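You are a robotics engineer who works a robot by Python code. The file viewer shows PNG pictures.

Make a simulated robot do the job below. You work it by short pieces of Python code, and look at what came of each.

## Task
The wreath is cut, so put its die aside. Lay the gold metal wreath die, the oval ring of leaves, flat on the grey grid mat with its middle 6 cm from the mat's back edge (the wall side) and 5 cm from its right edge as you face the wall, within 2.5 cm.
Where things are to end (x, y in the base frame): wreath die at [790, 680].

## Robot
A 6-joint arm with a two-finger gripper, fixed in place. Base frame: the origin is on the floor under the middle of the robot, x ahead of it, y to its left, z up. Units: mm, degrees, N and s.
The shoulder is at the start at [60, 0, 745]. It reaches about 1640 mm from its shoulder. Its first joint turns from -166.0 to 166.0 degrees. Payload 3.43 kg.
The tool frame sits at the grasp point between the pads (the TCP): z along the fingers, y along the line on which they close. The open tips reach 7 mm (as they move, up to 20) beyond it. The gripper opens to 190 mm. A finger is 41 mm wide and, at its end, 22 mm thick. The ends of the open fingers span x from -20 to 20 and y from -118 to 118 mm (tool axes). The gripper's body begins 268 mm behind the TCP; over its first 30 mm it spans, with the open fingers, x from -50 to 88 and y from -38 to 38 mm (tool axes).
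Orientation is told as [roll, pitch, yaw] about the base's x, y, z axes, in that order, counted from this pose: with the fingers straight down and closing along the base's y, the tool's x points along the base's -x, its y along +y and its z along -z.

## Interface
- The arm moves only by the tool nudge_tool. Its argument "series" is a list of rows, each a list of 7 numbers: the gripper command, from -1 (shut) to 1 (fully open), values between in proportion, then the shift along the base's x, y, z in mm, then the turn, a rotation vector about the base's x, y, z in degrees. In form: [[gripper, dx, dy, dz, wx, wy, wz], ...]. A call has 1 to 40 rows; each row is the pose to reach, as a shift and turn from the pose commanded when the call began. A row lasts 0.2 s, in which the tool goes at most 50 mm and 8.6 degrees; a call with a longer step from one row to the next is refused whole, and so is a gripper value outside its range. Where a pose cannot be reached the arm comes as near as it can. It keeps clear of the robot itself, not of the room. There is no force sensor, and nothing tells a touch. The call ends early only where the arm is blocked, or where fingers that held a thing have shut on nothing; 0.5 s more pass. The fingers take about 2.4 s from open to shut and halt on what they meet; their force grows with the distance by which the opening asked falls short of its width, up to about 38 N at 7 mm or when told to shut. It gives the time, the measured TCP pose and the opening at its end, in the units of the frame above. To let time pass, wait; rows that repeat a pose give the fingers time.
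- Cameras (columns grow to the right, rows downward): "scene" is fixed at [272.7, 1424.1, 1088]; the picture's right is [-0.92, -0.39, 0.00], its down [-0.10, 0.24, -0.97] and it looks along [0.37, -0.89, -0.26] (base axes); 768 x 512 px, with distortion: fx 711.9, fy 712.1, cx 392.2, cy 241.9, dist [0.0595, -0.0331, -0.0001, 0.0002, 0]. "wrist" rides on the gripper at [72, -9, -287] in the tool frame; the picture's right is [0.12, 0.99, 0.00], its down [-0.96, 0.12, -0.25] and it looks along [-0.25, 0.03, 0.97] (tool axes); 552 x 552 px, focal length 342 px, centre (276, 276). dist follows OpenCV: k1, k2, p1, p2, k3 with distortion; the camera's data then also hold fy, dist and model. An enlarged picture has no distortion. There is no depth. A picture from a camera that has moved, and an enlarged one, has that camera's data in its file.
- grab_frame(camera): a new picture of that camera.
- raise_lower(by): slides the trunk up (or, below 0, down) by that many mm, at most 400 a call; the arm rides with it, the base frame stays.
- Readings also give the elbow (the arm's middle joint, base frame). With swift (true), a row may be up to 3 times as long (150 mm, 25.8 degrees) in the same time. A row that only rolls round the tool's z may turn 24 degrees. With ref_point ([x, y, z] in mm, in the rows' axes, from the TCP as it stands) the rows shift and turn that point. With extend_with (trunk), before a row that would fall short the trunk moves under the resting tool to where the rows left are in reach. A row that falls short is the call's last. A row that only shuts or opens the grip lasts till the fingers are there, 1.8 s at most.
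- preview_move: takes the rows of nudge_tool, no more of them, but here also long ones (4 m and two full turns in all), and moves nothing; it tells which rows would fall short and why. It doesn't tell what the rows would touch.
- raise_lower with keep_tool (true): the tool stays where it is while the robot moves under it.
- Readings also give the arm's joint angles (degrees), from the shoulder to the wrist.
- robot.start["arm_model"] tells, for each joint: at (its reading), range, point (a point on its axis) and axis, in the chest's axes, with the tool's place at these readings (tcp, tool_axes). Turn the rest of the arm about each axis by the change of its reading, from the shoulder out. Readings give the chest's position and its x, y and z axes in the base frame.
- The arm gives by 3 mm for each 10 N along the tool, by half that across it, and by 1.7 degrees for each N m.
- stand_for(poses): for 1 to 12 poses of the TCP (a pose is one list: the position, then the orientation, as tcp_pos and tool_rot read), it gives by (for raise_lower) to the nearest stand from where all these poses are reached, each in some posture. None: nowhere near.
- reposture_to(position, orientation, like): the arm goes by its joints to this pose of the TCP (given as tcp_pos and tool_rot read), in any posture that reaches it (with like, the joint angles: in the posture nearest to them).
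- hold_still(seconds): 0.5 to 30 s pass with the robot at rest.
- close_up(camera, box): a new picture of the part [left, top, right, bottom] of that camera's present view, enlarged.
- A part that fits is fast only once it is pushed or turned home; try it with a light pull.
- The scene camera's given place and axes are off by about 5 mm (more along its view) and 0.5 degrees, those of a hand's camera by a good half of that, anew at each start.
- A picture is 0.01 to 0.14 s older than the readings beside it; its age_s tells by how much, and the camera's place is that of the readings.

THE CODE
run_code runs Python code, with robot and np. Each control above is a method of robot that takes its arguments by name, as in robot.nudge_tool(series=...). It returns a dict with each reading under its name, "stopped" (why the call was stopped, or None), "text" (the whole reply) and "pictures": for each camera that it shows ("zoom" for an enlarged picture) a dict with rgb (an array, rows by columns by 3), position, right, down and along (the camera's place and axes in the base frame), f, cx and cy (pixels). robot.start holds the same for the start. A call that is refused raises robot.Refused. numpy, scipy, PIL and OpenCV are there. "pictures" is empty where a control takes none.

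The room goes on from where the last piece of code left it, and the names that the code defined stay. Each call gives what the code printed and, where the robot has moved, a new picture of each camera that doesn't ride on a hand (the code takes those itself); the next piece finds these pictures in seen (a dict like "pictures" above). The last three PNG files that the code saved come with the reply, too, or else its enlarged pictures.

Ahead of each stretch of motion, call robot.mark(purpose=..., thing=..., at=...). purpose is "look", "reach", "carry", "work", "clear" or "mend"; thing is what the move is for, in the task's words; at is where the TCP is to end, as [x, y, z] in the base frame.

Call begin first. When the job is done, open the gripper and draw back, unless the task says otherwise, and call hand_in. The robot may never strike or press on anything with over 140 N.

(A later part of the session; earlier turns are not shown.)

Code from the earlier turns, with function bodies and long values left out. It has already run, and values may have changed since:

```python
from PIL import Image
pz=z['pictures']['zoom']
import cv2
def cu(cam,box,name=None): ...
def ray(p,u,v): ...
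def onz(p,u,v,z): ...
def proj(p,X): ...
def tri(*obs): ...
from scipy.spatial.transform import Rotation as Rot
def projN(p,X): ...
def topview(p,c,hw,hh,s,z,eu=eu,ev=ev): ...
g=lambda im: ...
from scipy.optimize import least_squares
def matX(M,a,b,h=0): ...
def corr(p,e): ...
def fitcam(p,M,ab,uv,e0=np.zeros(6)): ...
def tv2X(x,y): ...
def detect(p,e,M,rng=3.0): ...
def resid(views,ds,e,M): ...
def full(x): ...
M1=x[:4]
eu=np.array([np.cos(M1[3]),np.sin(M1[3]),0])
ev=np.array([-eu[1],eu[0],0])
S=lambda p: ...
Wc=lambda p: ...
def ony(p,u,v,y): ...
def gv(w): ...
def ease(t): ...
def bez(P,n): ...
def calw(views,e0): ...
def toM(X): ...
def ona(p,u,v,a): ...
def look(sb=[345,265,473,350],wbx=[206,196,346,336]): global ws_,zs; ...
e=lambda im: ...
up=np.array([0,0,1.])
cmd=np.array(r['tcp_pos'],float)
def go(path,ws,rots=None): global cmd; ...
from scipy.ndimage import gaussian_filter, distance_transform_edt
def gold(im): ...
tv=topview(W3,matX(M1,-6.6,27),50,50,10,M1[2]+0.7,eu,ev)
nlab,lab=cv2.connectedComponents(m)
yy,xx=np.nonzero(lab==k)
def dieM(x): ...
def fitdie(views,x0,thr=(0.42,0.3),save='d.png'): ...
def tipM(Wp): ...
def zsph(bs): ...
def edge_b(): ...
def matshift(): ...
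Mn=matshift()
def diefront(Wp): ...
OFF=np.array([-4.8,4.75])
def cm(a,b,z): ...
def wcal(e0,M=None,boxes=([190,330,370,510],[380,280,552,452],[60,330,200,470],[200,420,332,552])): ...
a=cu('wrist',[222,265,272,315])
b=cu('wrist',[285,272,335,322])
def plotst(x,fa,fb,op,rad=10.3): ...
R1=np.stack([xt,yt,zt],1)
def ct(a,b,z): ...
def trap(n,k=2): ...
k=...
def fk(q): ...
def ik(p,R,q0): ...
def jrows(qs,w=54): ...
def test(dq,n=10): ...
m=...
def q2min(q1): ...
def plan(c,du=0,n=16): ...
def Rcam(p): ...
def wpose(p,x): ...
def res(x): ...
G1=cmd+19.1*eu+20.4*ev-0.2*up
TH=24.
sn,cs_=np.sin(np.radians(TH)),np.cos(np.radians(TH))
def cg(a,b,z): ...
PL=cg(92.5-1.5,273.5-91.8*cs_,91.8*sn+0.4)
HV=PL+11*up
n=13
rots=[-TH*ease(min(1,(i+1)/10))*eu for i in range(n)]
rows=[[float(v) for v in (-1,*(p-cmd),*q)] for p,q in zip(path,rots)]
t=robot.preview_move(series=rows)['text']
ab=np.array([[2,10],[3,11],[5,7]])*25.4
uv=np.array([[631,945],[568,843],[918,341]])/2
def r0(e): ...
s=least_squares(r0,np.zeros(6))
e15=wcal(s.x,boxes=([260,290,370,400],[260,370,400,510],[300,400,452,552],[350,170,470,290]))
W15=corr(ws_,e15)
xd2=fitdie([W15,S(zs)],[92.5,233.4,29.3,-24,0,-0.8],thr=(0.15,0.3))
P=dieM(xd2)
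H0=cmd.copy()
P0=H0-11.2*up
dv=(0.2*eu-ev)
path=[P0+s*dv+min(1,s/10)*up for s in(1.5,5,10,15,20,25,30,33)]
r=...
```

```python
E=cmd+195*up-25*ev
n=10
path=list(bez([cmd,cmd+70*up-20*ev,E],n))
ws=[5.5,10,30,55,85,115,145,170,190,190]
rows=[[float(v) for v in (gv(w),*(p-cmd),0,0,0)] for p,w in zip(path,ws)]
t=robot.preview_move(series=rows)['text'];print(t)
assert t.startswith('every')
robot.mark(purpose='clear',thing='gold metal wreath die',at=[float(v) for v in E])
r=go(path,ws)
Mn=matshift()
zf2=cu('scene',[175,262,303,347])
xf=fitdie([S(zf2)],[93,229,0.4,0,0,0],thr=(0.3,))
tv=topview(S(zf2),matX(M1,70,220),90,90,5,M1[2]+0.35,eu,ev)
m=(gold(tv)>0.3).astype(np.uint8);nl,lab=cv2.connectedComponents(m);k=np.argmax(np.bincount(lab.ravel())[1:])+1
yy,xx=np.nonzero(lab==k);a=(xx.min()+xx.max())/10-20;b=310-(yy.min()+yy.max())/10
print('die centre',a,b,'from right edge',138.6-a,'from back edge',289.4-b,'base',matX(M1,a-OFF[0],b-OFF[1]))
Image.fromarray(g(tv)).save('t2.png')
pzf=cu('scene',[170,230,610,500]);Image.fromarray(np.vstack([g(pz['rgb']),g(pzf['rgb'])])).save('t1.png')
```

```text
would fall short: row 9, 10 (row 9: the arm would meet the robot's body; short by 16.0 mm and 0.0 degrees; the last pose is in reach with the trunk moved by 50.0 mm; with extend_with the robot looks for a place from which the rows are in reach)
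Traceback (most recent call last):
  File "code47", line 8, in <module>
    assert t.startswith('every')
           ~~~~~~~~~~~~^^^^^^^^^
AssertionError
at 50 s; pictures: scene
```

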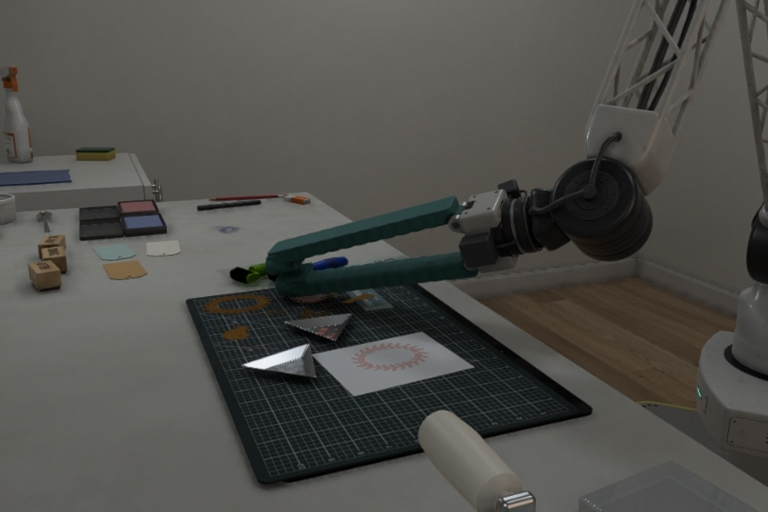

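```python
E=cmd+190*up+45*eu
path=list(bez([cmd,cmd+90*up,E],n))
rows=[[float(v) for v in (gv(w),*(p-cmd),0,0,0)] for p,w in zip(path,ws)]
t=robot.preview_move(series=rows)['text'];print(t)
assert t.startswith('every')
robot.mark(purpose='clear',thing='gold metal wreath die',at=[float(v) for v in E])
r=go(path,ws)
Mn=matshift()
zf2=cu('scene',[175,262,303,347])
tv=topview(S(zf2),matX(M1,70,220),90,90,5,M1[2]+0.35,eu,ev)
m=(gold(tv)>0.3).astype(np.uint8);nl,lab=cv2.connectedComponents(m);k=np.argmax(np.bincount(lab.ravel())[1:])+1
yy,xx=np.nonzero(lab==k);a=(xx.min()+xx.max())/10-20;b=310-(yy.min()+yy.max())/10
print('die centre',a,b,'size',np.ptp(xx)/5,np.ptp(yy)/5,'from right edge',138.6-a,'from back edge',289.4-b,'base',matX(M1,a-OFF[0],b-OFF[1]))
Image.fromarray(g(tv)).save('t2.png')
pzf=cu('scene',[170,230,610,500]);Image.fromarray(np.vstack([g(pz['rgb']),g(pzf['rgb'])])).save('t1.png')
```

```text
every row is in reach
cmd [774.34 596.67 992.94] | tcp [776.1, 596.9, 994.3] [-72.4, 16.8, 92.6] open 174.0 stopped None t 52.1
mat shift a,b 0.09323988516536956 -0.9300073420754752 deg -0.08962578718929266
die centre 93.2 227.9 size 72.0 87.0 from right edge 45.39999999999999 from back edge 61.49999999999997 base [787.74 681.09 766.28]
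at 52 s; pictures: scene, t2.png, t1.png
```

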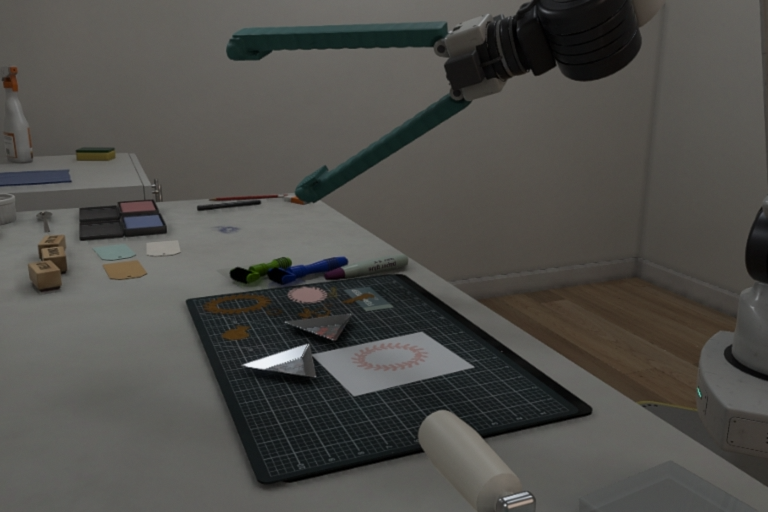

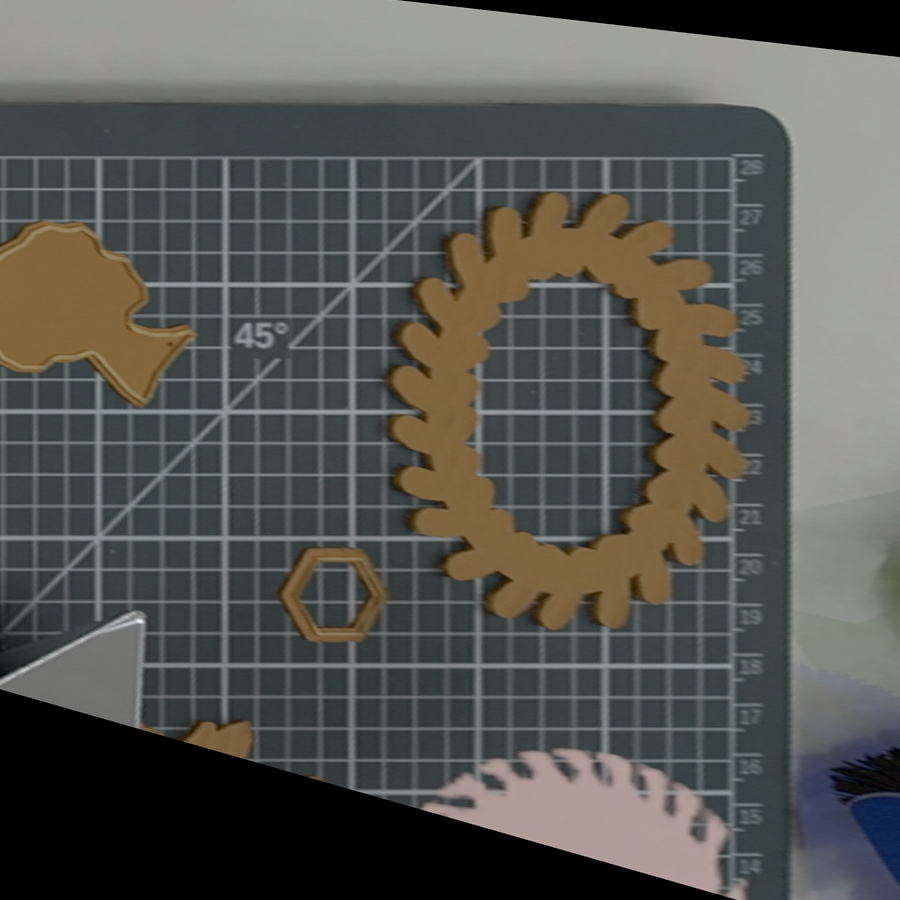

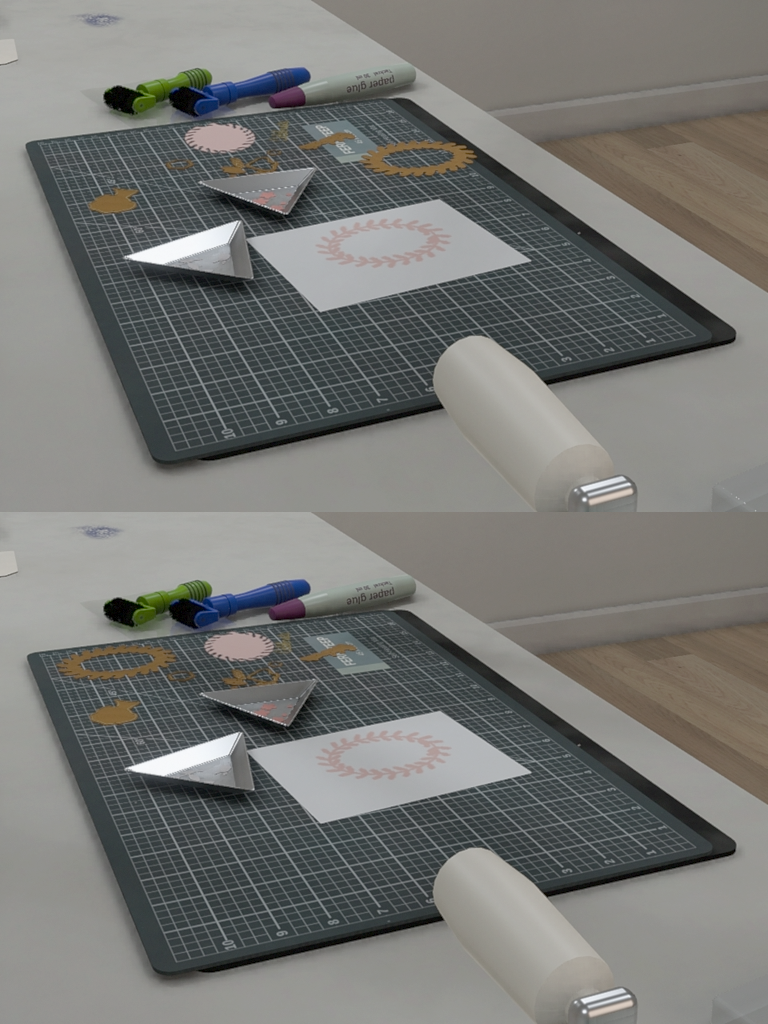

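```python
zb2=cu('scene',[250,265,378,350])
ims=[]
for p in (pz,pzf,zb2):
    t=topview(S(p),matX(M1,80,130),70,70,4,M1[2]+0.2,eu,ev);ims.append(g(t))
    f=gaussian_filter(t.astype(float),(3,3,0));m=((f[...,0]>90)&(f[...,0]-f[...,1]>12)&(np.abs(f[...,1]-f[...,2])<12)).astype(np.uint8)
    nl,lab=cv2.connectedComponents(m);k=np.argmax(np.bincount(lab.ravel())[1:])+1;yy,xx=np.nonzero(lab==k)
    c=np.cov(xx,-yy);print(xx.mean()/4+10,200-yy.mean()/4,np.degrees(0.5*np.arctan2(2*c[0,1],c[0,0]-c[1,1])))
Image.fromarray(np.hstack(ims)).save('t1.png')
```

```text
92.52931532325161 149.82074340527578 1.8644138412352915
95.15043466279187 133.64612561378897 0.34948493243149287
94.51116827126535 133.5520590880237 -3.6084116544437244
at 52 s; pictures: t1.png
```

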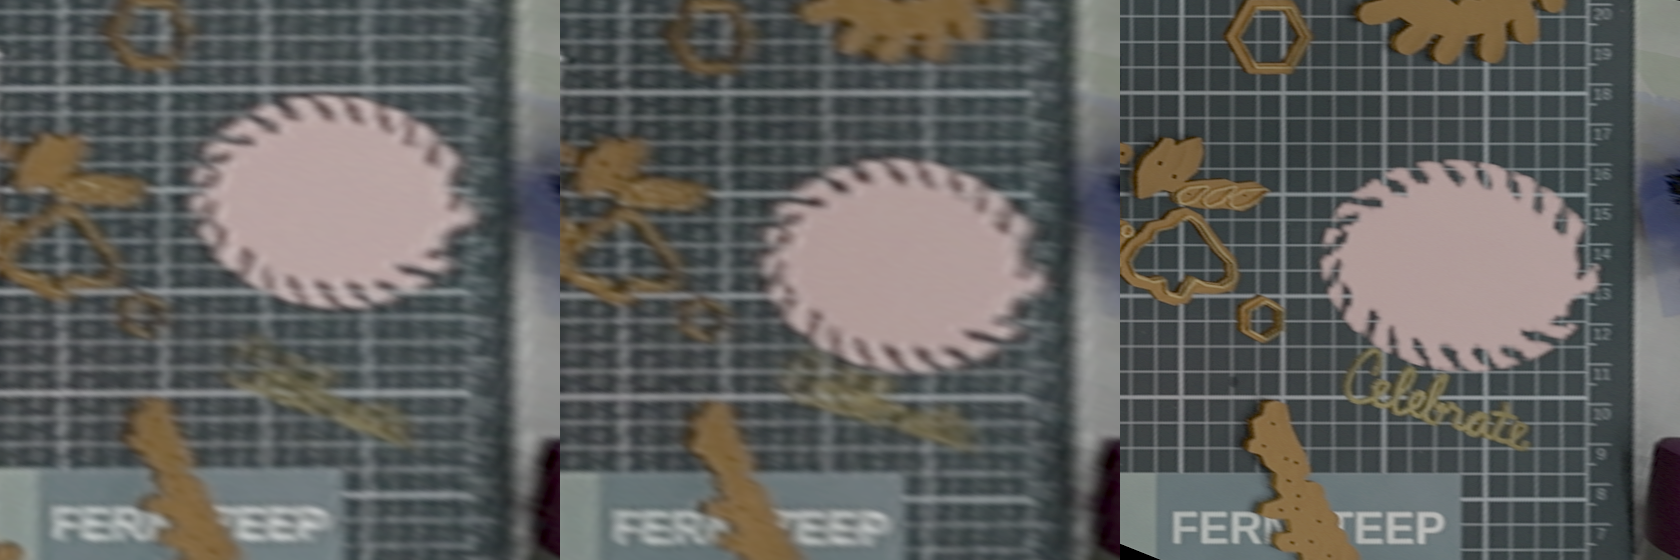

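Request:
hand_in()

```text
Handed in.
```

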